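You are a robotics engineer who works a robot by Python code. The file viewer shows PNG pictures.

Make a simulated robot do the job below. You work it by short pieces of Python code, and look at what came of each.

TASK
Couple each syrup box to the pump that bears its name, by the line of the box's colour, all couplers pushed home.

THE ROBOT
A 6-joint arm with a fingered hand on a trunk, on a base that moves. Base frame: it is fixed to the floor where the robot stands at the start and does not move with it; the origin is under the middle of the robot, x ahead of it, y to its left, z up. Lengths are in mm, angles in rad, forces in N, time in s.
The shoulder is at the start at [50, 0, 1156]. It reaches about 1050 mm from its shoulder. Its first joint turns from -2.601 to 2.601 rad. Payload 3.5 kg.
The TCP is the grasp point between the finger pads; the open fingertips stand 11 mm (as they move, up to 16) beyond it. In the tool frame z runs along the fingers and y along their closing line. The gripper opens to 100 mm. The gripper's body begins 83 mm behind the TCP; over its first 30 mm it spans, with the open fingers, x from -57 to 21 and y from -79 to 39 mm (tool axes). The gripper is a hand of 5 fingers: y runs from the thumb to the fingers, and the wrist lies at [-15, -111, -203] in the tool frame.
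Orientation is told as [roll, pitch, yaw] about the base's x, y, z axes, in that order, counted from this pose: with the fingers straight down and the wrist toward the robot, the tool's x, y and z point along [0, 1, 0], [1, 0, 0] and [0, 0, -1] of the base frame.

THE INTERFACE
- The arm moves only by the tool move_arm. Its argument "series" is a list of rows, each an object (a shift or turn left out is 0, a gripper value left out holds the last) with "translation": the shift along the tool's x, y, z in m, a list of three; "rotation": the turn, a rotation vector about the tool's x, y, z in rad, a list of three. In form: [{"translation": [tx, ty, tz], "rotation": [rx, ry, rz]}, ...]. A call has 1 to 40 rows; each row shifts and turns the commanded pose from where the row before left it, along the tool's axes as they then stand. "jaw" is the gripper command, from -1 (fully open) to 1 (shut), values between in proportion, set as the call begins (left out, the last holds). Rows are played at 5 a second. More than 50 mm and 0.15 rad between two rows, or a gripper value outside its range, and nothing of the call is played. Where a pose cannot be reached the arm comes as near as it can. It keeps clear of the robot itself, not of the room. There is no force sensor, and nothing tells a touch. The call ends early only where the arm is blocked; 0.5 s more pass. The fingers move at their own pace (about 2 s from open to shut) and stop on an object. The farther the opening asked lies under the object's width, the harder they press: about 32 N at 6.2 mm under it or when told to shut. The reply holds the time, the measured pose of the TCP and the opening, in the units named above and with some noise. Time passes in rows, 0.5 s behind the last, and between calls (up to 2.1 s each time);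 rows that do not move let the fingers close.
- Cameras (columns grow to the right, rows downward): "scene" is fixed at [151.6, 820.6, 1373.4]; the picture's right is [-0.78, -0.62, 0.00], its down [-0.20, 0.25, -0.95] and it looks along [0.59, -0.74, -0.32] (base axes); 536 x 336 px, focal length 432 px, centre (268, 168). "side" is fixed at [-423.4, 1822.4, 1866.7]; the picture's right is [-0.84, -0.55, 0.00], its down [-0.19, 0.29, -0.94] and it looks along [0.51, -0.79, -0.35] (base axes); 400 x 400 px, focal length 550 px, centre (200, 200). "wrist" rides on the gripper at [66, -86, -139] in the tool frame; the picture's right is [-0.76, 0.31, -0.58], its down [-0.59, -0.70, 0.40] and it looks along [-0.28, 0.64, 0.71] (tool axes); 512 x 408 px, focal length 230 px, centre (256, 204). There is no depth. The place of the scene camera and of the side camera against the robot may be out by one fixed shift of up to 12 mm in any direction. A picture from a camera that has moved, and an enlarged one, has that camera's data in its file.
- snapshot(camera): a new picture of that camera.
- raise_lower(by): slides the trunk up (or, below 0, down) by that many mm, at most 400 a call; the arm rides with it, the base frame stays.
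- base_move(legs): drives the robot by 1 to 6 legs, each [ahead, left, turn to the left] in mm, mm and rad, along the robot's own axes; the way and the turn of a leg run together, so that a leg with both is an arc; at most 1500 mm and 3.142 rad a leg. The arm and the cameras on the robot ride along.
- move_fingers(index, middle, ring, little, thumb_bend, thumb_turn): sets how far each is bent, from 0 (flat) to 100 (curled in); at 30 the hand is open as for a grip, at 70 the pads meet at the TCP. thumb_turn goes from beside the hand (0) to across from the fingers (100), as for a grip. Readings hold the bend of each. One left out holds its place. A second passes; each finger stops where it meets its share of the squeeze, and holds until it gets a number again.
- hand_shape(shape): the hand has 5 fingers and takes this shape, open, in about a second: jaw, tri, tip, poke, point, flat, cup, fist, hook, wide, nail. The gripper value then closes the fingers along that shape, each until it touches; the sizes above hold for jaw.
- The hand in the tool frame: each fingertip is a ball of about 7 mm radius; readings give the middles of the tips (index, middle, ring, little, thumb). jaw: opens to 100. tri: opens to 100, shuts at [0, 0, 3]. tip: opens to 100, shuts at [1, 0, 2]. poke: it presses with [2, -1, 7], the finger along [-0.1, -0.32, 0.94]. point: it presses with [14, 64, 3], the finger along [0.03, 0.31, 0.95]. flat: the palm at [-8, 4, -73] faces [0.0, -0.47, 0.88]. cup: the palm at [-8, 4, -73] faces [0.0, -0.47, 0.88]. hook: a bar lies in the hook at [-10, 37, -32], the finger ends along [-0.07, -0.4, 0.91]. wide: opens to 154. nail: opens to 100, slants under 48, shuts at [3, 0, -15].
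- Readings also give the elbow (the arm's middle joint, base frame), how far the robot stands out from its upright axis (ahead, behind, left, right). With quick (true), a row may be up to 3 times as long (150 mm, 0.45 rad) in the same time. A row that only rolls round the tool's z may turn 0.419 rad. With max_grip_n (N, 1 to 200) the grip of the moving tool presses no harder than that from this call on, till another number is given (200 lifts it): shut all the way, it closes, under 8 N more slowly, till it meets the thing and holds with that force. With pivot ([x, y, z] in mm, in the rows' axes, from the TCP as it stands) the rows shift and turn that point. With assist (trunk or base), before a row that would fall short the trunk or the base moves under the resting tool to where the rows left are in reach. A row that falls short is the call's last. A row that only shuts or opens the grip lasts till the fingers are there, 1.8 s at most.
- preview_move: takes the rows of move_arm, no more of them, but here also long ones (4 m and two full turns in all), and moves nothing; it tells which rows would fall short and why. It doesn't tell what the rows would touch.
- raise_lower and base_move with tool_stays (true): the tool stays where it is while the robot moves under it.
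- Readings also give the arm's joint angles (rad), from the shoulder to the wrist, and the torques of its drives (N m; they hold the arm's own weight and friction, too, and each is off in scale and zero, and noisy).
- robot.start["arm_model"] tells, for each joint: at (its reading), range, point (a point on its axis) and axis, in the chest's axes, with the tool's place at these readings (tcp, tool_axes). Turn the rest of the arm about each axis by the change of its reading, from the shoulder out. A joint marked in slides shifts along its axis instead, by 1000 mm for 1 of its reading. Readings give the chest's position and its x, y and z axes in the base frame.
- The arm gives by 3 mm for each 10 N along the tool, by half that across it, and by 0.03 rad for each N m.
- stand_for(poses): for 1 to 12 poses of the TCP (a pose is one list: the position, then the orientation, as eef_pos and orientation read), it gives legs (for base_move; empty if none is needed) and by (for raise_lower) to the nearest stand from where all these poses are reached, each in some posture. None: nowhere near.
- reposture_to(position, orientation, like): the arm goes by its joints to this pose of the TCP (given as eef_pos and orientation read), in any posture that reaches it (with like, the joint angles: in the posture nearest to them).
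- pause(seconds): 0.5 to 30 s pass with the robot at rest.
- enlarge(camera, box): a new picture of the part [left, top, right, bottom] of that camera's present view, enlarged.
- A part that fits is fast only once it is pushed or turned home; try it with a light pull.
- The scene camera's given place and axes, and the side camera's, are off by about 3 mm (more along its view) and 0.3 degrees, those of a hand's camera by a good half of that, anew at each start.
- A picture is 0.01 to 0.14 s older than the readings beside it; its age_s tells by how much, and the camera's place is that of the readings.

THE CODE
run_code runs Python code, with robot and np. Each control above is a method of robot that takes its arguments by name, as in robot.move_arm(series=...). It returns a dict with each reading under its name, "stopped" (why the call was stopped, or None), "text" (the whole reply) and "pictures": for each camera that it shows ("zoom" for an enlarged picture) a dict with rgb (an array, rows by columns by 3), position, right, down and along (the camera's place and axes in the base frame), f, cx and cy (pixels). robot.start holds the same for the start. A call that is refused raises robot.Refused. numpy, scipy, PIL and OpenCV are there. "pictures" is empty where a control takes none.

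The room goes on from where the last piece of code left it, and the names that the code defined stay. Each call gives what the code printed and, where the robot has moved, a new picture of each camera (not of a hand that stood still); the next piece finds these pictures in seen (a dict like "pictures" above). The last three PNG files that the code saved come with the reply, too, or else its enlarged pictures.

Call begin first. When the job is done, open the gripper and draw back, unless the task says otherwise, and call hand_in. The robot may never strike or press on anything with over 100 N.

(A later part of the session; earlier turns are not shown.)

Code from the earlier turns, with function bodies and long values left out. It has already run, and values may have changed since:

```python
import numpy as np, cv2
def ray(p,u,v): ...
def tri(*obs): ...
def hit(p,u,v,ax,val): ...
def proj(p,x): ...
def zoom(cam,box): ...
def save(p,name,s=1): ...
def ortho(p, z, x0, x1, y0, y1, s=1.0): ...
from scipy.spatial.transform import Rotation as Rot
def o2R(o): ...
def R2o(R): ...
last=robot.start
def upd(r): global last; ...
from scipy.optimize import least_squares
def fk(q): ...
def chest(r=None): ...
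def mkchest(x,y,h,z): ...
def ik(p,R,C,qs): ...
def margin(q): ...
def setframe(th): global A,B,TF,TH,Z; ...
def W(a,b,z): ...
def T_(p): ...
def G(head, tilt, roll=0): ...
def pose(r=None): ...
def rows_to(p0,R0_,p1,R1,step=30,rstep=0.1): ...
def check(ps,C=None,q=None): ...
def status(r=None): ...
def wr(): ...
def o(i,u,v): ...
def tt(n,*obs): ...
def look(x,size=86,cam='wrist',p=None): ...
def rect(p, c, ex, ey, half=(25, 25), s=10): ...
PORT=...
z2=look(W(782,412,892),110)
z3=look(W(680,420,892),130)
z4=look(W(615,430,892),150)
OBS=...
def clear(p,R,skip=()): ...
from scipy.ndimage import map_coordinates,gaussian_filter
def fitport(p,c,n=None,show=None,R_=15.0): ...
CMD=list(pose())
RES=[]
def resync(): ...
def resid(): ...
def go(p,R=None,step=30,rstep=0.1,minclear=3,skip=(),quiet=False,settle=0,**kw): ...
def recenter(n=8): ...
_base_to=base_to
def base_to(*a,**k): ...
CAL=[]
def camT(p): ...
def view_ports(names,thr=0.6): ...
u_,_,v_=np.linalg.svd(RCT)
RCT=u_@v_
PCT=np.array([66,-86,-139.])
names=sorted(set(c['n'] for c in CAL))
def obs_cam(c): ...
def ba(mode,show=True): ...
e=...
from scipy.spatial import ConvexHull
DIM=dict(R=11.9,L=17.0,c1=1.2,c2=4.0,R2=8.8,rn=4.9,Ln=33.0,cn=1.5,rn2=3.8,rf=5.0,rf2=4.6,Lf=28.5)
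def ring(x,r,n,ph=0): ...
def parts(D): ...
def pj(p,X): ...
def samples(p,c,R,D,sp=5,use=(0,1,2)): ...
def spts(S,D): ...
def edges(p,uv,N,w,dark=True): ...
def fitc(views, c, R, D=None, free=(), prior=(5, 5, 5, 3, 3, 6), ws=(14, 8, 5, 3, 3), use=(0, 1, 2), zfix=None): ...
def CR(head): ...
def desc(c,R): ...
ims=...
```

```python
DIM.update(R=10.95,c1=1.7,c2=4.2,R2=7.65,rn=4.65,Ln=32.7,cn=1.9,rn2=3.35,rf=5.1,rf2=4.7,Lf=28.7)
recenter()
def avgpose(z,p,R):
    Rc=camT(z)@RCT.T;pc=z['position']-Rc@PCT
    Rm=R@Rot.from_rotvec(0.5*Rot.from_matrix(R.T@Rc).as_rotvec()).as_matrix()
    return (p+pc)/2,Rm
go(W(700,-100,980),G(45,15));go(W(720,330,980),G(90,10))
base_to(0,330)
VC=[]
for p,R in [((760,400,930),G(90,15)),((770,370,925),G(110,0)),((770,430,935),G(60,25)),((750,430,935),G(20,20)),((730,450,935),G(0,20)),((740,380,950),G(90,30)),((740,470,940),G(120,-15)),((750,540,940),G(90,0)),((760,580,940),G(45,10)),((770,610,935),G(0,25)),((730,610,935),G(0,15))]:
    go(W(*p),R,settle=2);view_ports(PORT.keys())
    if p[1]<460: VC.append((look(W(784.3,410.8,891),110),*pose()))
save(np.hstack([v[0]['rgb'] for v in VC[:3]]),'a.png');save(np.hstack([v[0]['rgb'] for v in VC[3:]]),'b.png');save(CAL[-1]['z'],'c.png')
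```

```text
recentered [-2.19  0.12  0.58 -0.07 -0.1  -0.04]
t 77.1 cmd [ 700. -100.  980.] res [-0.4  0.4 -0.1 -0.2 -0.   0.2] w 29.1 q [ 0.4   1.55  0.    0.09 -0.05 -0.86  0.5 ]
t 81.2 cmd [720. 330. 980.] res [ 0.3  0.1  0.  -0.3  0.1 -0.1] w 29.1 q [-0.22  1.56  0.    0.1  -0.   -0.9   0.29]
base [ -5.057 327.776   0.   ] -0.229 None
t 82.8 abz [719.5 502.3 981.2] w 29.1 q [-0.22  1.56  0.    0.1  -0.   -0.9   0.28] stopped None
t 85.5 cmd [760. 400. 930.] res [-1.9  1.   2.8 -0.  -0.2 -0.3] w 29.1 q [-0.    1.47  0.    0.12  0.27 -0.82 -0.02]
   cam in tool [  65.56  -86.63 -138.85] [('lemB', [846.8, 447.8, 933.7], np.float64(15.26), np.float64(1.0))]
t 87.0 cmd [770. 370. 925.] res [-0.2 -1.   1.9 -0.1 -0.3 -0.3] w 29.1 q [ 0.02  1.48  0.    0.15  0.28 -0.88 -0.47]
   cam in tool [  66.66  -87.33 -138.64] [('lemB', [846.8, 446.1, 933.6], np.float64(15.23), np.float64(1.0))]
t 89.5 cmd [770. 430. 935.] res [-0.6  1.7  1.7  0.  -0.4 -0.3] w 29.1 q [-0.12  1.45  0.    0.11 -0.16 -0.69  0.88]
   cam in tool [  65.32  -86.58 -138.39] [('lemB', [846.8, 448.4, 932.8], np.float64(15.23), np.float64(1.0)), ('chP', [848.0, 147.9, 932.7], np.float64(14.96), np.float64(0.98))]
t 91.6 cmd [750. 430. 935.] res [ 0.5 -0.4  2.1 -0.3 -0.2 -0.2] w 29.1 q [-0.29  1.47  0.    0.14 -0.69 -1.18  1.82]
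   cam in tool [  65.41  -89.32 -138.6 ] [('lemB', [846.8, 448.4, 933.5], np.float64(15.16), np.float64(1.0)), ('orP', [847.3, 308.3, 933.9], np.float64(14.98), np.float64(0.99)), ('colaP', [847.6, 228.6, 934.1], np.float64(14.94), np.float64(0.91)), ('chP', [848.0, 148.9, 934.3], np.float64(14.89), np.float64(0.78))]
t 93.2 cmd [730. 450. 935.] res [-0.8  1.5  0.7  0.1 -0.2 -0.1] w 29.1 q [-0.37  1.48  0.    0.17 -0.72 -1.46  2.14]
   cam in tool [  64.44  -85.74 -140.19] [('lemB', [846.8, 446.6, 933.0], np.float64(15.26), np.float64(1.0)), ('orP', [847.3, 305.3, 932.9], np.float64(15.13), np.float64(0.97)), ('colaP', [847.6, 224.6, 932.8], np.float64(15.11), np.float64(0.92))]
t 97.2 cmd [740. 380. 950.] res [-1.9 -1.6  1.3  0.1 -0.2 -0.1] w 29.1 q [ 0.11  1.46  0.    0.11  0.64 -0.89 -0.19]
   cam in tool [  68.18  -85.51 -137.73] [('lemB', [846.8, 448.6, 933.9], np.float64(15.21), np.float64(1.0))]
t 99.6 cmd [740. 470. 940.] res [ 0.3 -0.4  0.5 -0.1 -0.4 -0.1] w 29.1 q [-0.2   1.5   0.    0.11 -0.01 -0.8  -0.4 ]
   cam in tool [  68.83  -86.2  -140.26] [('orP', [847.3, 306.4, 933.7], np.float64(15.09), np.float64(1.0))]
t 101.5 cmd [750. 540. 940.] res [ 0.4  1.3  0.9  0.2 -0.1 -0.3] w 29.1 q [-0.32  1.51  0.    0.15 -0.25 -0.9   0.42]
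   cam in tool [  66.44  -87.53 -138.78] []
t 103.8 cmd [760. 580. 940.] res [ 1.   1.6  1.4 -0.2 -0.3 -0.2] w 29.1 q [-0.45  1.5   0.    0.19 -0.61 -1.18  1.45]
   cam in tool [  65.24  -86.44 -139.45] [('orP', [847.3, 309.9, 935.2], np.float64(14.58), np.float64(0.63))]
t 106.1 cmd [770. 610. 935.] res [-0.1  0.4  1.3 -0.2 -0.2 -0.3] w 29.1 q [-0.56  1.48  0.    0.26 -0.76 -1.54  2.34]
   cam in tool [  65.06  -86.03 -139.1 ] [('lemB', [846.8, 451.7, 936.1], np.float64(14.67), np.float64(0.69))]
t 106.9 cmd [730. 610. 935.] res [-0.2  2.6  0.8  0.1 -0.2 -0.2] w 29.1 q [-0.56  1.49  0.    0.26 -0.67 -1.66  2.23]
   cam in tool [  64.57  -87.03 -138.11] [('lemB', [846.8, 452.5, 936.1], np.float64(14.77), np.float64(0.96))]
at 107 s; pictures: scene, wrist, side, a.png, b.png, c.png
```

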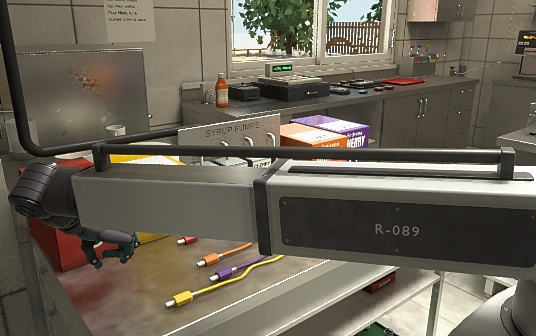

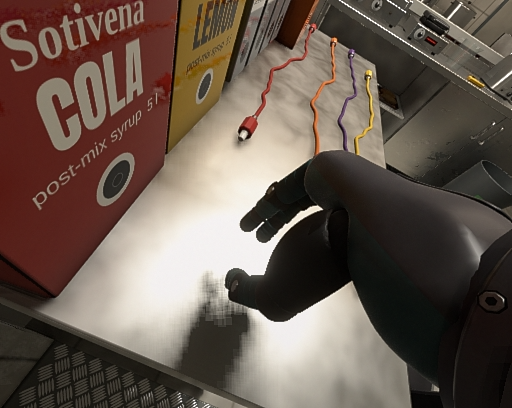

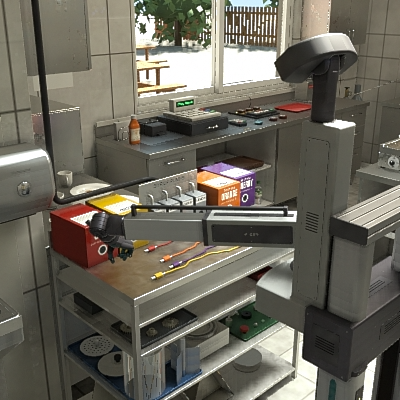

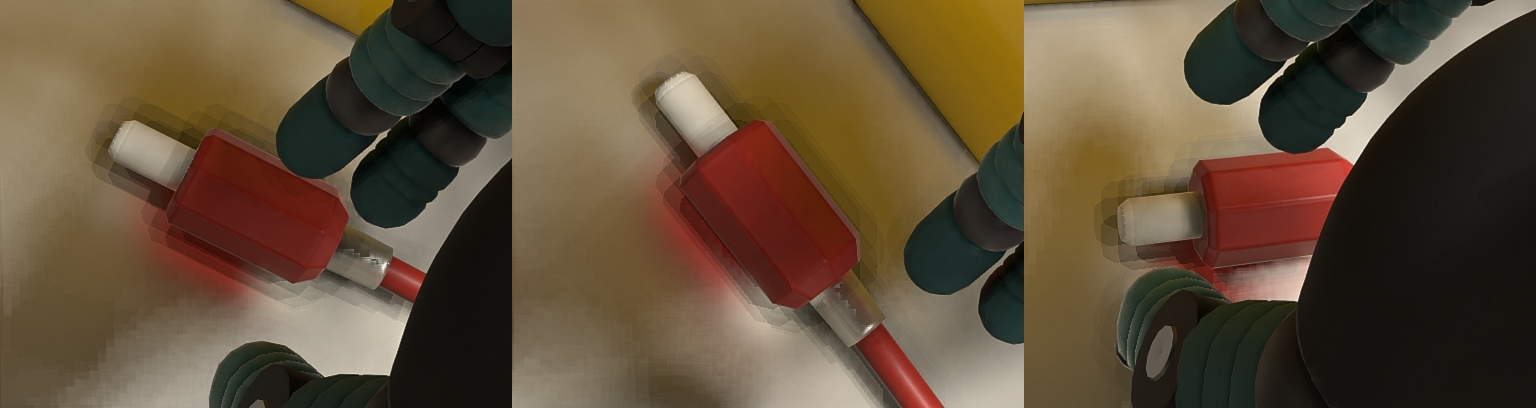

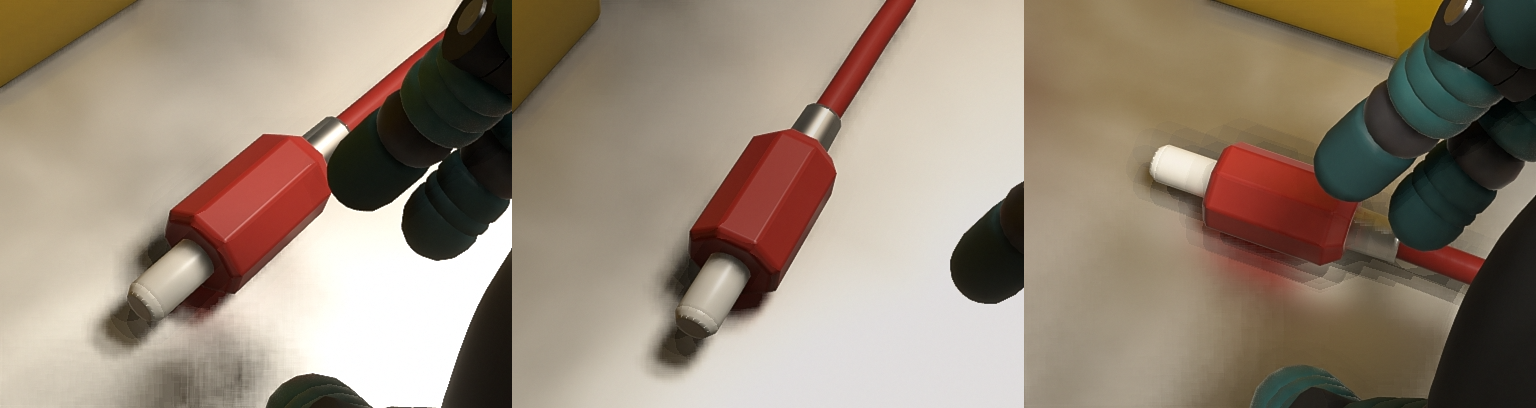

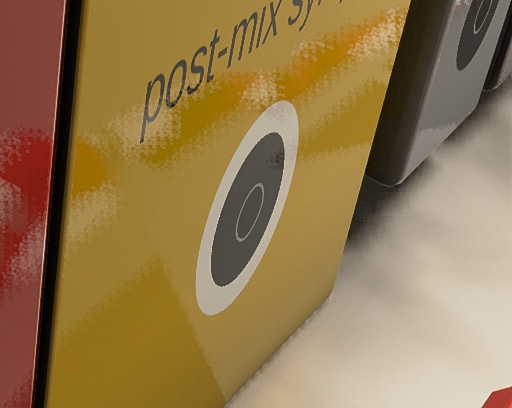

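```python
def coarse(p,c,n=None,half=45):
    n=A if n is None else n;ex=np.cross(n,Z)
    im=rect(p,c,ex,-Z,(half,half),2).max(2).astype(np.float32)
    yy,xx=np.mgrid[-38:39,-38:39];rr=np.hypot(xx,yy)/2;K=np.where((rr<14)&(rr>7),-1.,0);K/=-K.sum();K2=((rr>16)&(rr<19)).astype(float);K+=K2/K2.sum()
    m=cv2.filter2D(im,-1,K.astype(np.float32));m[:30]=m[-30:]=-1e9;m[:,:30]=m[:,-30:]=-1e9;v,u=np.unravel_index(m.argmax(),m.shape)
    return c+ex*((u+.5)/2-half)-Z*((v+.5)/2-half)
full=wr();c=coarse(full,PORT['colaB']);z=look(c,86,p=full);c,r_,g_,im=fitport(z,c);print(T_(c),r_,g_)
PORT['colaB']=z['position']+(c-z['position'])*15/r_;print(T_(PORT['colaB']))
for p,R in [((760,590,935),G(0,25)),((750,580,940),G(45,10)),((740,540,940),G(90,0))]:
    go(W(*p),R,settle=2);view_ports(['colaB','lemB'])
def portpts(z,c,n,Rs):
    ex=np.cross(n,Z);im=rect(z,c,ex,-Z,(25,25),10).astype(float);g=gaussian_filter(im.min(2) if len(Rs)>1 else im.max(2),1.5);out=[]
    ang=np.linspace(0,2*np.pi,180,endpoint=False)
    for R_,sg in zip(Rs,(1,-1)):
        rr=np.arange((R_-1.5)*10,(R_+1.5)*10,0.2)
        prof=map_coordinates(g,[249.5+np.outer(np.sin(ang),rr),249.5+np.outer(np.cos(ang),rr)],order=1)
        dg=np.gradient(prof,axis=1)*sg;k=dg.argmax(1);st=dg.max(1);ok=st>0.4*np.median(st)
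        X=c+np.outer(np.cos(ang)*rr[k]/10,ex)-np.outer(np.sin(ang)*rr[k]/10,Z);out.append(X[ok])
    return out
def fitnormal(z,c,box):
    pts=portpts(z,c,A,(15,21) if box else (15,));o=z['position']
    def f(x):
        n=Rot.from_euler('z',x[2]/50).apply(A);cc=c+B*x[0]+Z*x[1];out=[]
        for X,r in zip(pts,x[3:]):
            d=X-o;t=((cc-o)@n)/(d@n);out.append(np.linalg.norm(o+d*t[:,None]-cc,axis=1)-r)
        return np.concatenate(out)
    s=least_squares(f,[0,0,0,15,21][:3+len(pts)],loss='cauchy',f_scale=.1);return np.degrees(s.x[2]/50),s.x[3:]
for n in PORT:
    print(n,[ (round(y,1),r.round(2).tolist()) for y,r in [fitnormal(c['z'],c['c'],n[-1]=='B') for c in CAL if c['n']==n and c['g']>.9]])
```

```text
[841.    606.773 928.34 ] 14.553709624767373 0.21666666666666667
[843.605 603.938 923.499]
t 107.8 cmd [760. 590. 935.] res [ 0.3  1.   1.1 -0.1  0.1 -0.3] w 29.1 q [-0.54  1.47  0.    0.25 -0.76 -1.53  2.33]
   cam in tool [  64.54  -86.38 -138.37] [('lemB', [846.8, 449.0, 935.5], np.float64(14.91), np.float64(0.91))]
t 110.1 cmd [750. 580. 940.] res [ 0.7  0.5  0.5 -0.1 -0.3 -0.1] w 29.1 q [-0.46  1.5   0.    0.18 -0.61 -1.18  1.45]
   cam in tool [  65.19  -86.69 -139.86] [('lemB', [846.8, 446.3, 933.8], np.float64(15.09), np.float64(1.0))]
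t 112.6 cmd [740. 540. 940.] res [-1.2  1.5  2.   0.1 -0.2 -0.2] w 29.1 q [-0.32  1.51  0.    0.14 -0.25 -0.9   0.43]
   cam in tool [  64.47  -86.45 -139.18] []
colaB []
lemB [(np.float64(0.5), [14.92, 20.84]), (np.float64(0.4), [15.24, 21.29]), (np.float64(0.3), [15.22, 21.25]), (np.float64(0.4), [15.23, 21.27]), (np.float64(0.4), [15.18, 21.22]), (np.float64(0.3), [15.29, 21.35]), (np.float64(0.4), [15.19, 21.21]), (np.float64(0.4), [14.9, 20.78]), (np.float64(0.4), [15.03, 20.95]), (np.float64(0.4), [15.19, 21.22])]
orP [(np.float64(0.4), [14.61]), (np.float64(0.3), [14.75]), (np.float64(0.2), [14.88]), (np.float64(0.1), [14.96]), (np.float64(0.5), [15.1]), (np.float64(0.4), [15.24]), (np.float64(0.5), [15.16])]
colaP [(np.float64(0.4), [14.7]), (np.float64(0.4), [14.8]), (np.float64(0.4), [14.92]), (np.float64(0.1), [15.0]), (np.float64(0.5), [15.08]), (np.float64(0.3), [15.22])]
chP [(np.float64(0.4), [14.73]), (np.float64(0.5), [14.82]), (np.float64(0.2), [14.97]), (np.float64(0.4), [14.66]), (np.float64(0.5), [15.11])]
lemP [(np.float64(0.5), [14.86]), (np.float64(0.3), [15.06]), (np.float64(0.4), [14.76]), (np.float64(0.5), [14.67])]
orB [(np.float64(0.3), [15.24, 21.32]), (np.float64(0.3), [15.19, 21.24]), (np.float64(0.3), [15.14, 21.16]), (np.float64(0.2), [15.21, 21.28])]
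chB [(np.float64(0.4), [14.93, 20.9]), (np.float64(0.4), [15.13, 21.17]), (np.float64(0.5), [14.91, 20.85])]
at 113 s; pictures: scene, wrist, side, 231_zoom.png, 234_zoom.png, 235_zoom.png
```

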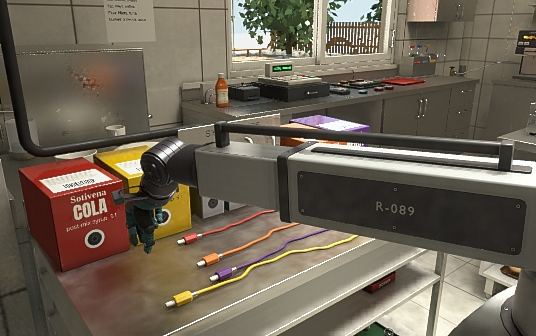

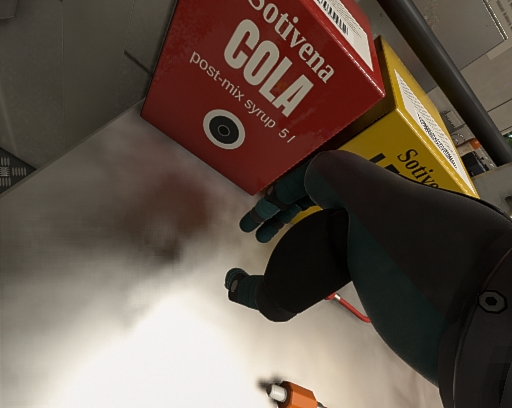

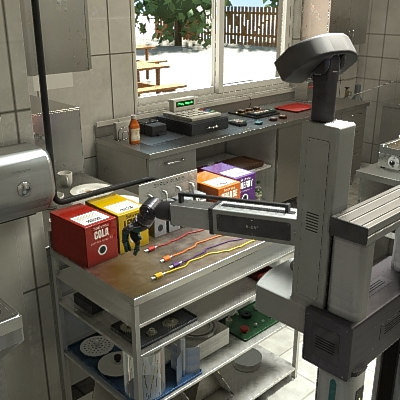

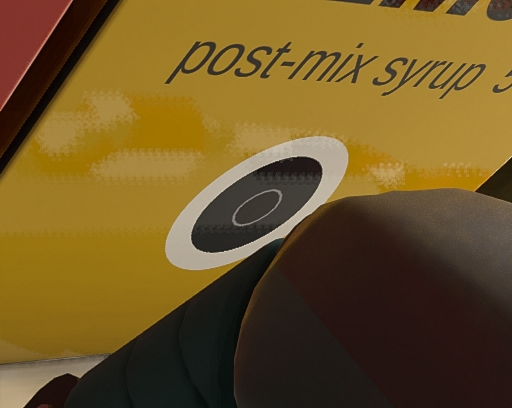

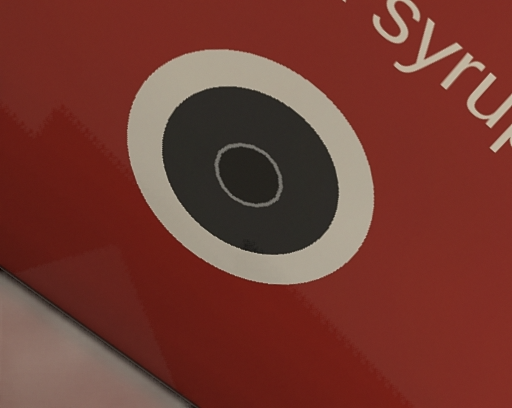

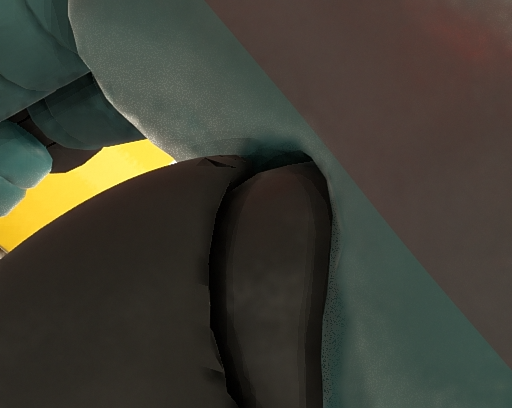

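```python
setframe(np.radians(-13.12))
z=look(W(846,604,935),100);c=hit(z,*proj(z,W(846,604,935)),2,935)
o_,d_=ray(seen['wrist'],224,129);c=o_+d_*(935-o_[2])/d_[2];print(T_(c))
c,r_,g_,im=fitport(z,c);print(T_(c),r_,g_);PORT['colaB']=z['position']+(c-z['position'])*15/r_;print(T_(PORT['colaB']))
view_ports(['colaB'])
for p,R in [((750,580,940),G(45,10)),((760,590,935),G(0,25)),((740,620,935),G(10,15))]:
    go(W(*p),R,settle=2);view_ports(['colaB'])
print([fitnormal(c['z'],c['c'],True) for c in CAL if c['n']=='colaB'])
names=sorted(set(c['n'] for c in CAL))
def ba():
    use=[c for c in CAL if c['g']>0.85]
    def f(x):
        out=[];Rx=Rot.from_rotvec(x[3:6]/200).as_matrix()
        for c in use:
            p,R=avgpose(c['z'],c['p'],c['R'])
            X=p+R@(PCT+x[:3]+Rx@RCT@(obs_cam(c)*(1+x[6]/200)))
            i=names.index(c['n']);out.append(T_(X-PORT[c['n']])-x[7+3*i:10+3*i])
        return np.r_[np.ravel(out),x[:3]*0.5,x[3:6]*1.2,x[6]*1]
    s=least_squares(f,np.zeros(7+3*len(names)),loss='soft_l1');e=s.fun[:3*len(use)].reshape(-1,3)
    print('rms',e.std(0),'x',s.x[:7].round(2))
    for i,n in enumerate(names): print('  ',n,(T_(PORT[n])+s.x[7+3*i:10+3*i]).round(1))
    return s,e,use
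s,e,use=ba()
for c,ee in zip(use,e): print(c['n'],T_(c['cmd'][0]).round(0),ee.round(1))
```

```text
[839.841 603.328 935.   ]
[839.841 602.575 933.535] 15.250910671217012 0.5888888888888889
[836.817 602.563 935.959]
   cam in tool [  64.47  -86.45 -139.18] []
t 114.6 cmd [750. 580. 940.] res [-0.2  2.5  2.2  0.3 -0.3 -0. ] w 29.1 q [-0.47  1.5   0.    0.18 -0.61 -1.18  1.46]
   cam in tool [  65.56  -84.84 -139.42] []
t 117.0 cmd [760. 590. 935.] res [-0.5  0.3  1.4 -0.1 -0.3 -0.1] w 29.1 q [-0.55  1.47  0.    0.24 -0.76 -1.52  2.33]
   cam in tool [  65.79  -86.49 -139.44] []
t 118.1 cmd [740. 620. 935.] res [-0.6  1.6  1.6  0.2 -0.1 -0.1] w 29.1 q [-0.57  1.49  0.    0.24 -0.68 -1.55  2.09]
   cam in tool [  64.59  -85.77 -137.97] []
[]
rms [0.547 0.791 0.732] x [ 0.15  1.26  0.6  -0.91 -0.54  0.82 -0.51]
   chB [ 846.6 -239.3  935.4]
   chP [848.6 140.6 934.6]
   colaP [848.7 220.6 934.7]
   lemB [849.  440.6 935.6]
   lemP [848.6  60.3 934.4]
   orB [800.3 -76.6 935.4]
   orP [849.1 300.6 935. ]
lemB [763. 425. 940.] [ 0.5  0.6 -0.2]
orP [772. 245. 940.] [0.1 0.4 0.2]
colaP [772. 245. 940.] [0.1 0.4 0.1]
chP [772. 245. 940.] [-0.1 -0.  -0.1]
lemP [772. 245. 940.] [-0.4 -0.5 -0.3]
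orP [732. 245. 960.] [ 0.2 -0.2  0.3]
colaP [732. 245. 960.] [ 0.4 -0.   0.3]
chP [732. 245. 960.] [ 0.2 -0.1  0.3]
lemP [732. 245. 960.] [ 0.3 -0.4  0. ]
orP [761. 195. 940.] [ 0.1 -0.   1.4]
colaP [761. 195. 940.] [0.2 0.4 1.6]
orP [741. 115. 950.] [-0.2  0.4 -0.7]
colaP [741. 115. 950.] [-0.2  1.  -0.5]
orB [741. 115. 950.] [ 0.   2.6 -1.3]
chP [760.  55. 940.] [-0.7 -0.3  1.6]
lemP [760.  55. 940.] [-0.9  0.2  1.5]
chP [761. 125. 940.] [ 0.4  0.7 -0.7]
lemP [761. 125. 940.] [ 0.1  0.5 -0.8]
lemP [740.  55. 940.] [0.9 0.2 0.1]
orB [740.  55. 940.] [ 1.4 -0.2 -0.6]
orB [700. -75. 950.] [-0.5  0.4 -0.1]
orB [ 699. -135.  950.] [-0.1 -0.2  0.9]
chB [ 699. -135.  950.] [0.1 0.7 0.5]
orB [ 699. -175.  950.] [-0.3 -1.9  1.1]
chB [ 718. -295.  950.] [-0.8 -0.3  0.2]
chB [ 748. -255.  950.] [ 0.7 -0.4 -0.8]
lemB [763. 395. 930.] [-0.6  0.3  1.1]
lemB [772. 365. 925.] [ 0.1 -1.5  0.6]
lemB [773. 425. 935.] [-0.4  0.9  0.1]
chP [773. 425. 935.] [ 0.1 -0.1 -0.6]
lemB [753. 425. 935.] [ 0.2 -0.4 -0.3]
orP [753. 425. 935.] [ 0.2 -1.2 -0.7]
colaP [753. 425. 935.] [ 0.2 -1.6 -0.5]
lemB [733. 445. 935.] [-0.7  0.2 -0.3]
orP [733. 445. 935.] [-1.  -0.4 -0.6]
colaP [733. 445. 935.] [-1.1 -0.7 -0.4]
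lemB [743. 375. 950.] [-0.7 -1.4  0.6]
orP [743. 465. 940.] [0.4 0.8 0.5]
lemB [734. 605. 935.] [ 1.2  0.6 -1. ]
lemB [764. 585. 935.] [ 0.2 -0.2 -0.4]
lemB [754. 575. 940.] [ 0.2  0.  -0.1]
at 118 s; pictures: scene, wrist, side, 243_zoom.png, 246_zoom.png, 249_zoom.png
```

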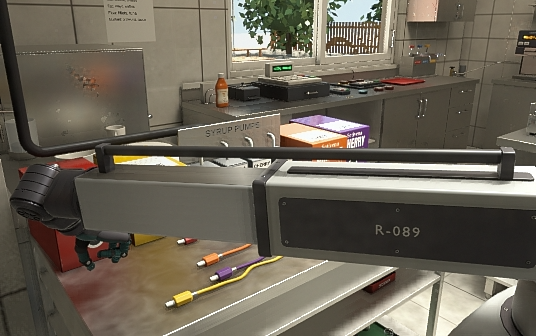

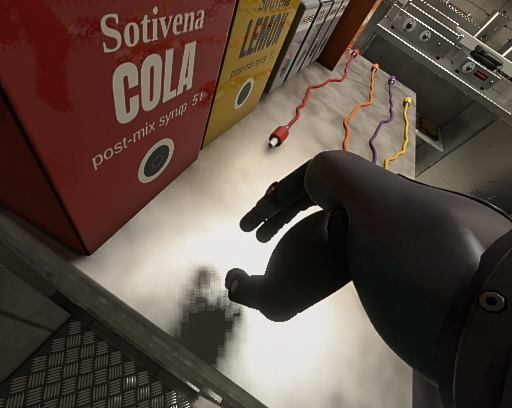

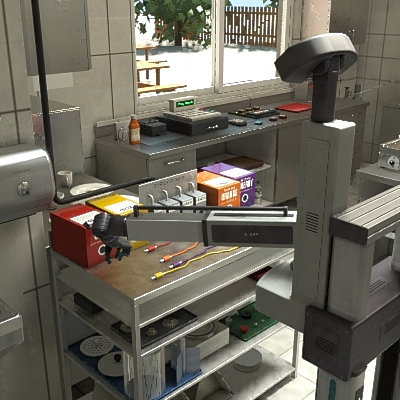

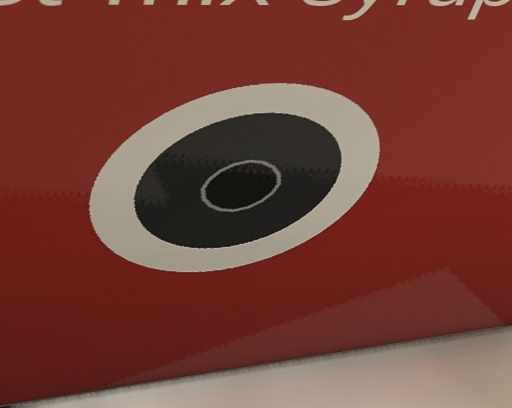

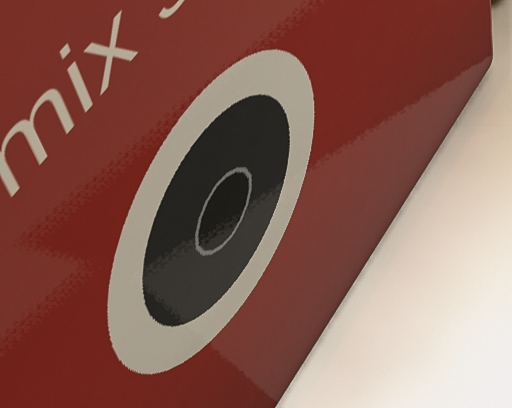

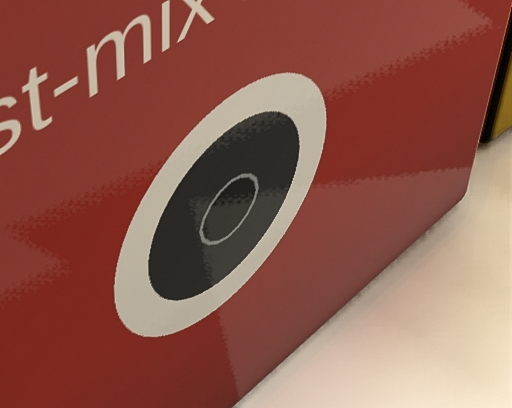

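```python
XC=s.x[:7].copy()
for i,n in enumerate(names): PORT[n]=PORT[n]+TF@s.x[7+3*i:10+3*i]
PC2=PCT+XC[:3];RC2=Rot.from_rotvec(XC[3:6]/200).as_matrix()@RCT
YAW={n:0.0 for n in PORT};YAW['colaB']=3.0
def NRM(n): return Rot.from_euler('z',np.radians(YAW[n])).apply(A)
def fix(z,p=None,R=None):
    if p is None: p,R=pose()
    p,R=avgpose(z,p,R);return setcam(z,p,R)
def setcam(z,p,R):
    q=dict(z);M=R@RC2;q.update(position=p+R@PC2,right=M[:,0],down=M[:,1],along=M[:,2],tp=p,tR=R);return q
def port3(z,c,yaw,box,fityaw=True):
    c=np.array(c,float);o=z['position'];ang=np.linspace(0,2*np.pi,180,endpoint=False)
    for w in (5,3,1.5,1.0):
        n=Rot.from_euler('z',np.radians(yaw)).apply(A);ex=np.cross(n,Z)
        im=rect(z,c,ex,-Z,(28,28),10).astype(float);g=gaussian_filter(im.min(2),1.5);pts=[]
        for R_,sg in ([(15,1),(21,-1)] if box else [(15,1)]):
            rr=np.arange((R_-w)*10,(R_+w)*10,0.2)
            prof=map_coordinates(g,[279.5+np.outer(np.sin(ang),rr),279.5+np.outer(np.cos(ang),rr)],order=1)
            dg=np.gradient(prof,axis=1)*sg;k=dg.argmax(1);st=dg.max(1);ok=st>0.35*np.median(st)
            pts.append((R_,(c+np.outer(np.cos(ang)*rr[k]/10,ex)-np.outer(np.sin(ang)*rr[k]/10,Z))[ok]))
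        def f(x):
            n=Rot.from_euler('z',np.radians(yaw+x[3])).apply(A);cc=c+x[:3];out=[]
            for r,X in pts:
                d=X-o;t=((cc-o)@n)/(d@n);out.append((np.linalg.norm(o+d*t[:,None]-cc,axis=1)-r))
            return np.r_[np.concatenate(out),x[3]*(0.01 if fityaw else 100),x[:3]*0.003]
        s=least_squares(f,np.zeros(4),loss='soft_l1',f_scale=.1);s=least_squares(f,s.x,loss='cauchy',f_scale=.1)
        c=c+s.x[:3];yaw+=s.x[3]
    good=(np.abs(s.fun[:-4])<0.25).sum()/(180*len(pts))
    return o+(c-o)*(1+XC[6]/200),yaw,good
z=fix(look(PORT['colaB'],86));c,y,g_=port3(z,PORT['colaB'],3,True);print(T_(c),y,g_)
PORT['colaB']=c;YAW['colaB']=y
def seeport(n,fityaw=False):
    z=fix(look(PORT[n],86));c,y,g_=port3(z,PORT[n],YAW[n],n[-1]=='B',fityaw);print('   port',n,T_(c).round(2),'yaw %.2f good %.2f'%(y,g_));return z,c,y,g_
L=[]
for p,R in [((760,590,935),G(0,25)),((750,580,940),G(45,10)),((740,540,940),G(90,0))]:
    go(W(*p),R,settle=2);L.append(seeport('colaB',True))
for z,p,R in VC:
    F=fitc([fix(z,p,R)],W(787,405.6,891),CR(89),prior=(5,5,5,1,1,6));print(desc(F['c'],F['R']),F['med'],F['n'],F['N'])
```

```text
[840.206 603.547 935.311] 2.8836129482992323 1.0
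t 119.2 cmd [760. 590. 935.] res [ 0.2  1.3  1.3 -0.1 -0.  -0.1] w 29.1 q [-0.55  1.47  0.    0.24 -0.76 -1.52  2.32]
   port colaB [839.87 602.4  936.03] yaw 2.71 good 1.00
t 121.7 cmd [750. 580. 940.] res [-0.7  1.9  1.9  0.  -0.2 -0.1] w 29.1 q [-0.47  1.5   0.    0.18 -0.61 -1.18  1.46]
   port colaB [840.38 603.19 935.69] yaw 2.83 good 1.00
t 124.0 cmd [740. 540. 940.] res [ 1.1  1.5  1.2  0.1 -0.4  0.1] w 29.1 q [-0.33  1.51  0.    0.13 -0.25 -0.9   0.42]
   port colaB [840.47 603.13 935.66] yaw 2.82 good 1.00
c [788.3 404.5 891.6] head 89.7 pitch -0.0 roll -0.0 0.24438539838465273 127 144
c [781.7 404.  899.4] head 86.4 pitch -0.2 roll -0.1 0.9905880358980456 66 131
c [788.  405.1 891.1] head 89.5 pitch -0.1 roll 0.0 0.24038538265477524 85 101
c [788.5 403.5 890.1] head 89.7 pitch -0.3 roll -0.1 0.23206263835728722 111 122
c [787.5 404.  890.2] head 89.6 pitch -0.4 roll -0.2 0.16931111910396657 111 116
c [788.7 403.3 890.1] head 89.8 pitch 0.0 roll -0.1 0.2231800307647576 98 108
at 124 s; pictures: scene, wrist, side, 255_zoom.png, 258_zoom.png, 261_zoom.png
```

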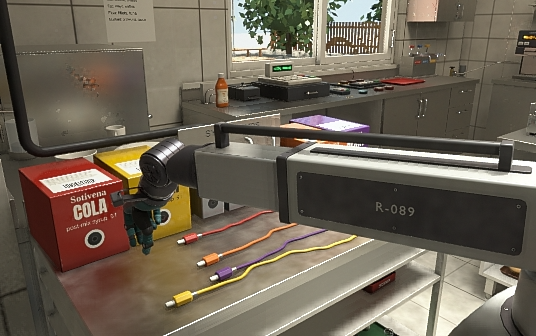

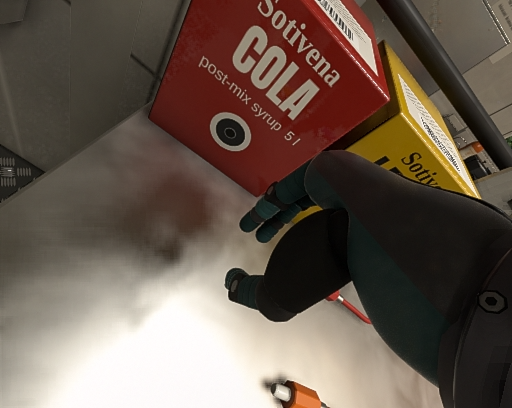

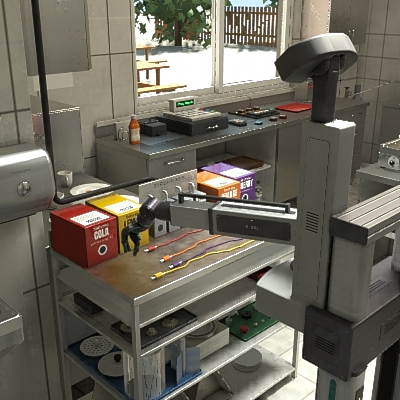

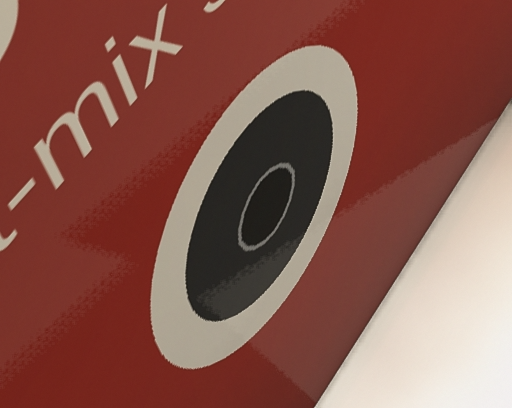

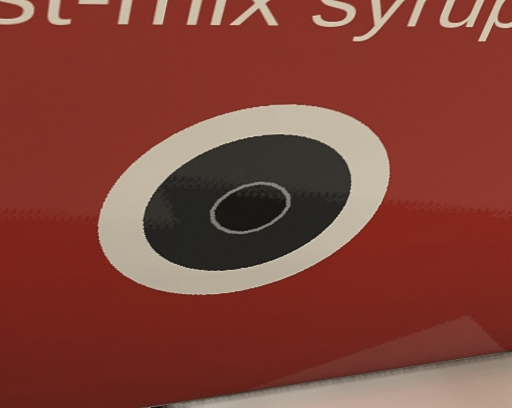

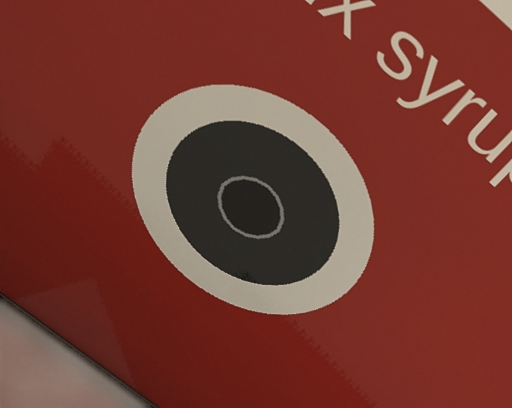

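```python
PORT['colaB']=W(840.2,603.1,935.6);YAW['colaB']=2.8
OBS.update({'colaB':((836,1060),(527,680),(880,1052)),'lemB':((848,1060),(365,517),(880,1052)),'orB':((799,1020),(-152,0),(880,1052)),'chB':((846,1060),(-315,-164),(880,1052)),'pumps':((848,910),(30,332),(880,1027))})
recenter(7)
ZC=890.5
def headof(R): ax=T_(R[:,0]);return np.degrees(np.arctan2(ax[1],ax[0]))
def seec(c,R,size=110,tries=True,zfix=None,prior=(5,5,5,3,3,6),z=None,**k):
    z=z or fix(look(c,size));best=None
    for ws in ([(14,8,5,3,3),(30,20,14,8,5,3,3),(8,5,3,3)] if tries else [(14,8,5,3,3)]):
        try: F=fitc([z],c,R,prior=prior,ws=ws,zfix=zfix,**k)
        except Exception as ex: print(ex);continue
        if best is None or F['n']>best['n']: best=F
    F=best;F['z']=z;F['ct']=z['tR'].T@(F['c']-z['tp']);F['Rt']=z['tR'].T@F['R']
    print('   cpl',desc(F['c'],F['R']),'| tool',F['ct'].round(1),'fit %.2f %d/%d'%(F['med'],F['n'],F['N']));return F
def grasp_pose(c,head,tilt=15,dx=-1.0,dz=0.8,flip=False):
    R=G(head+(180 if flip else 0),tilt);ax=CR(head)[:,0]
    return c+ax*dx+Z*dz-R@np.array([-0.5,-0.3,3.3]),R
c=W(788.2,404.1,ZC);p,R=grasp_pose(c,89.7)
go(W(770,420,950),R,jaw=0.25);go(p+Z*22,R,settle=2)
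F=seec(c,CR(89.7),prior=(5,5,5,1,1,6))
go(p,R,step=8,settle=2);F2=seec(c,CR(89.7),prior=(5,5,5,1,1,6));print(last['fingertips'],R.T@(c-p))
save(np.hstack(F['ims']+F2['ims']),'a.png')
sz=look(c,90,'scene');save(sz,'b.png',1.5)
```

```text
recentered [-0.27  1.51  1.66  0.06 -0.23 -0.06]
t 125.4 cmd [770. 420. 950.] res [ 0.7 -2.2 -0.3 -0.1  0.1  0.3] w 35.7 q [-0.04  1.5   0.    0.13  0.24 -0.85  0.03]
t 126.3 cmd [788.5 402.7 916.6] res [ 1.4 -0.2 -0.9 -0.1  0.2  0.1] w 35.7 q [-0.02  1.45  0.    0.16  0.27 -0.81 -0.02]
   cpl c [789.  404.2 889.1] head 89.6 pitch -0.3 roll 0.1 | tool [-5.3 -0.3 25.7] fit 0.52 113/134
t 127.4 cmd [788.5 402.7 894.6] res [ 0.4 -0.6 -0.5 -0.2  0.1  0.1] w 35.8 q [-0.02  1.42  0.    0.16  0.28 -0.78 -0.03]
   cpl c [789.1 403.9 889.9] head 89.6 pitch -0.0 roll 0.2 | tool [0.8 0.3 4.6] fit 0.24 143/153
[[8.6, 24.8, 3.9], [-7.9, 26.2, 4.6], [-23.3, -16.3, -40.9], [-34.1, -15.8, -47.6], [-0.2, -25.0, 3.5]] [ 0.259 -0.3    4.332]
at 127 s; pictures: scene, wrist, side, a.png, b.png
```

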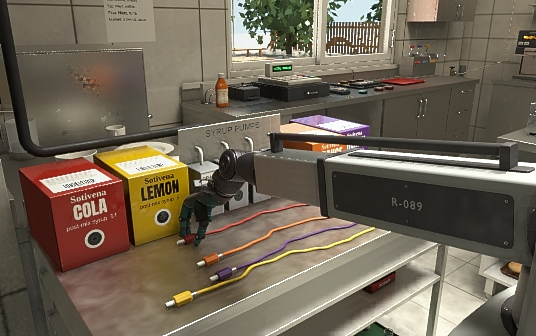

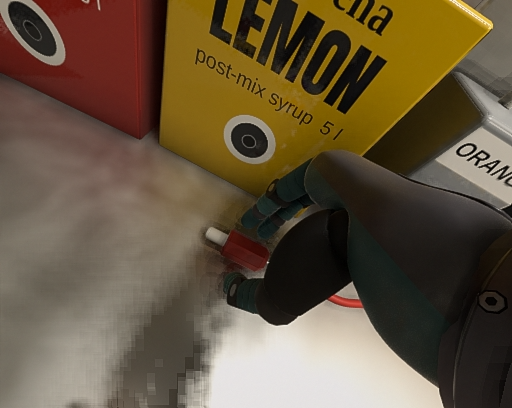

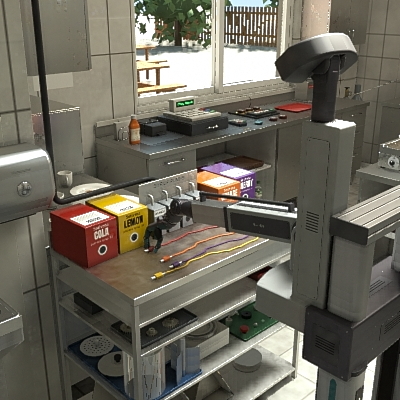

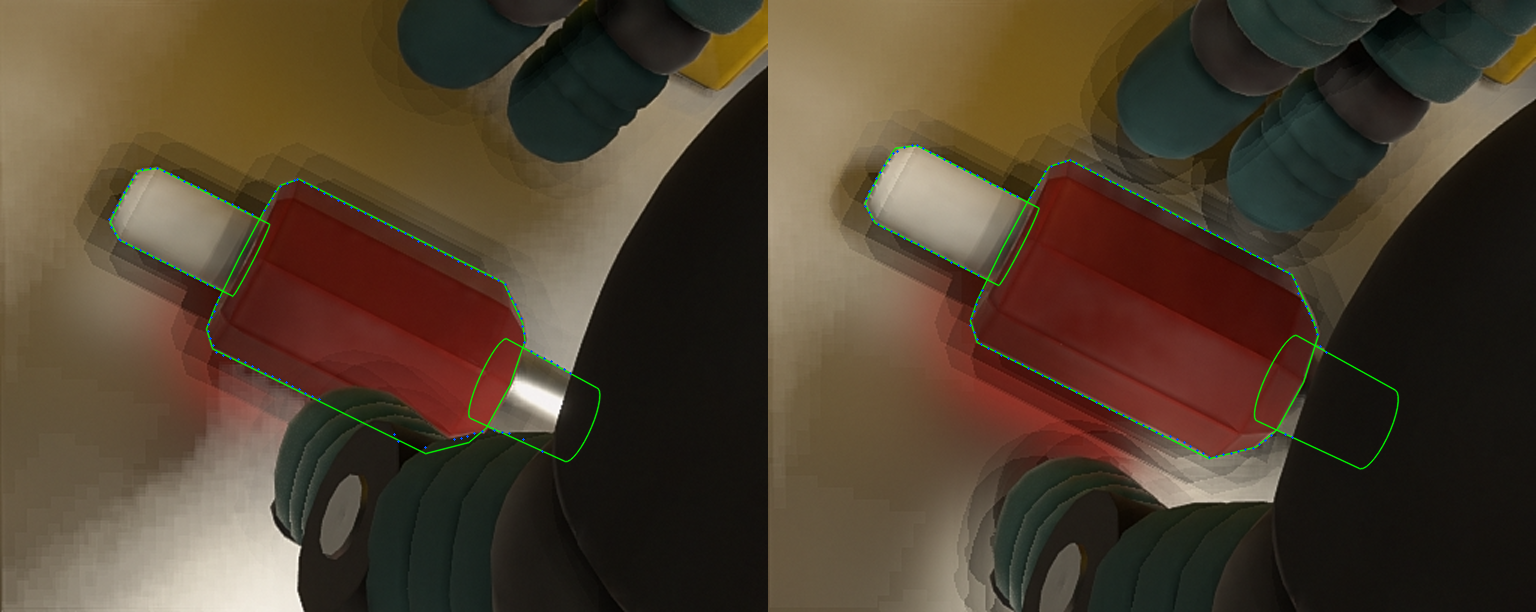

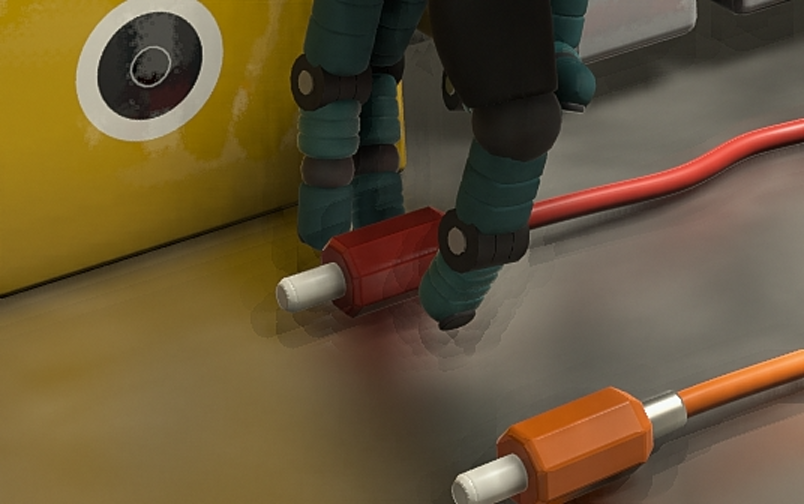

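```python
def grip(j,n=6,**k):
    r=upd(robot.move_arm(series=[{}]*n,jaw=j,**k));print('   grip',r['grip_width'],r['fingertips'][:2],r['fingertips'][4],r['bend'],'res',resid().round(1));return r
grip(1.0,8)
F=seec(F2['c'],F2['R'],prior=(3,3,3,3,5,5))
go(CMD[0]+Z*25,step=8,settle=2)
p,R=pose();F3=seec(p+R@F['ct'],R@F['Rt'],prior=(3,3,3,3,5,5));print(last['fingertips'])
save(np.hstack(F['ims']+F3['ims']),'a.png')
sz=look(F3['c'],90,'scene');save(sz,'b.png',1.5)
```

```text
grip 12.4 [[4.0, 13.5, 3.0], [-6.4, 13.1, 2.8]] [3.1, -14.2, 1.8] [65.0, 66.0, 100.0, 100.0, 63.0, 100.0] res [ 0.2 -0.6 -1.  -0.2  0.1  0.1]
   cpl c [788.1 405.6 890.3] head 84.0 pitch 0.2 roll 1.0 | tool [ 2.7 -0.5  4.1] fit 0.24 104/122
t 131.6 cmd [788.5 402.7 919.6] res [ 0.9 -0.8 -0.8 -0.2  0.1  0.1] w 12.3 q [-0.01  1.46  0.    0.16  0.27 -0.81 -0.02]
   cpl c [786.9 404.4 915.8] head 93.0 pitch -0.3 roll 2.9 | tool [ 1.7 -1.6  4. ] fit 0.39 106/115
[[8.2, 12.5, 3.1], [-8.4, 13.5, 3.0], [-23.8, -19.1, -55.2], [-31.9, -17.1, -62.7], [-0.1, -16.5, 2.4]]
at 132 s; pictures: scene, wrist, side, a.png, b.png
```

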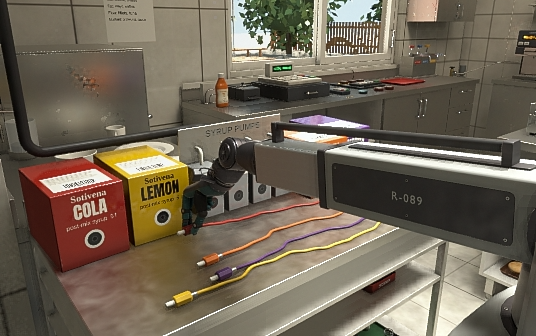

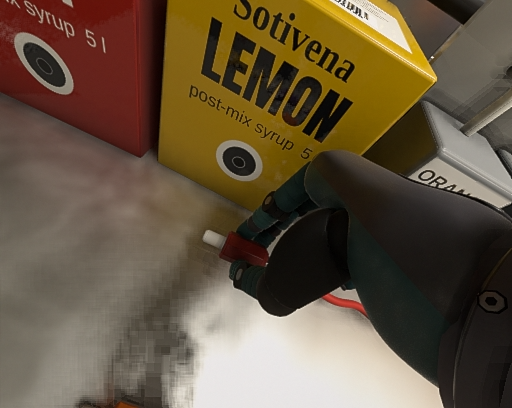

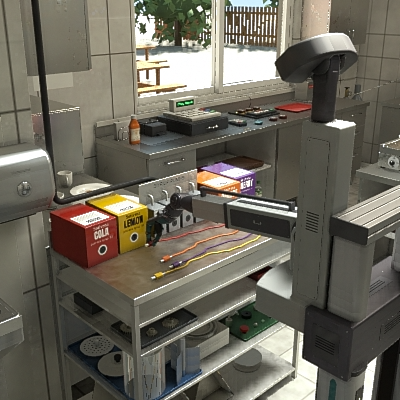

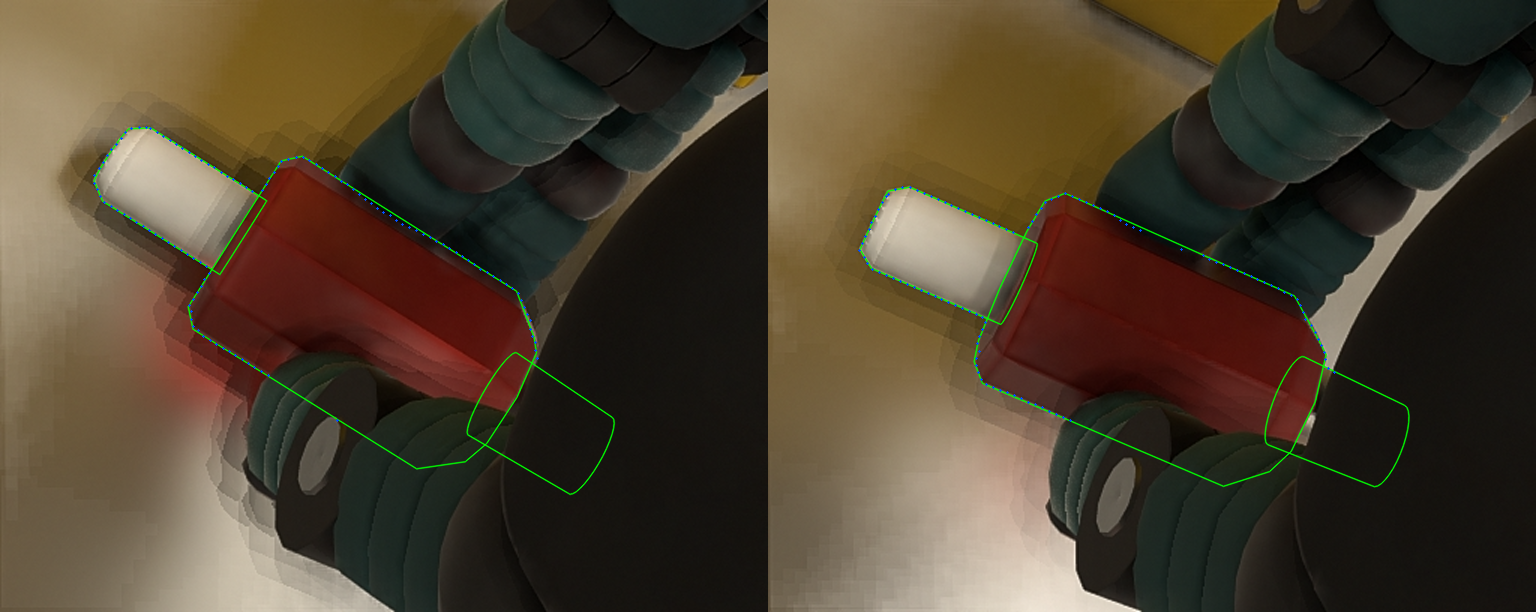

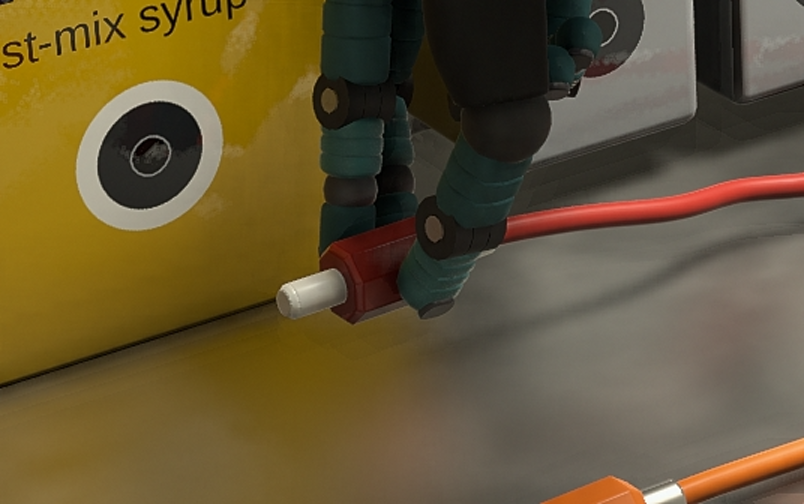

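```python
H=F3
def inhand(**k):
    global H
    p,R=pose();k.setdefault('prior',(3,3,3,3,5,5));H=seec(p+R@H['ct'],R@H['Rt'],**k);return H
for i in range(3):
    upd(robot.pause(seconds=1));inhand();print(last['fingertips'][:2],last['fingertips'][4])
go(W(780,470,935),G(70,15),step=15,settle=1);inhand();print(last['fingertips'][:2],last['fingertips'][4])
go(W(775,540,938),G(40,15),step=15,settle=1);inhand();print(last['fingertips'][:2],last['fingertips'][4])
save(H['ims'][0],'a.png')
```

```text
cpl c [786.7 404.  915.8] head 93.2 pitch -0.2 roll 4.5 | tool [ 1.1 -1.8  3.9] fit 0.27 106/116
[[8.2, 12.5, 3.1], [-10.1, 14.6, 3.3]] [-1.4, -16.0, 2.7]
   cpl c [786.7 404.  915.8] head 93.2 pitch -0.3 roll 5.6 | tool [ 1.1 -1.9  3.9] fit 0.28 106/118
[[8.2, 12.5, 3.1], [-10.1, 14.6, 3.3]] [-1.4, -16.0, 2.7]
   cpl c [786.7 404.  915.7] head 93.2 pitch -0.2 roll 6.2 | tool [ 1.1 -1.9  3.9] fit 0.28 106/121
[[8.2, 12.5, 3.1], [-10.1, 14.6, 3.3]] [-1.4, -16.0, 2.7]
t 136.2 cmd [780. 470. 935.] res [-0.1  0.5 -1.1 -0.1 -0.1  0.2] w 14.3 q [-0.19  1.48  0.    0.14 -0.19 -0.8   0.71]
   cpl c [779.2 471.9 930.9] head 69.7 pitch 0.5 roll 4.9 | tool [ 0.7 -0.4  3.6] fit 0.27 102/109
[[8.0, 10.7, 3.0], [-10.1, 14.6, 3.3]] [-0.7, -14.9, 2.3]
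t 137.9 cmd [775. 540. 938.] res [-1.9 -0.4 -0.4  0.  -0.1 -0.1] w 14.5 q [-0.4   1.49  0.    0.18 -0.61 -1.12  1.53]
   cpl c [774.2 542.  933.9] head 39.6 pitch 0.6 roll 3.6 | tool [ 0.8 -0.4  3.5] fit 0.24 104/108
[[6.8, 11.0, 3.4], [-9.1, 15.1, 3.5]] [-0.2, -14.8, 2.1]
at 138 s; pictures: scene, wrist, side, a.png
```

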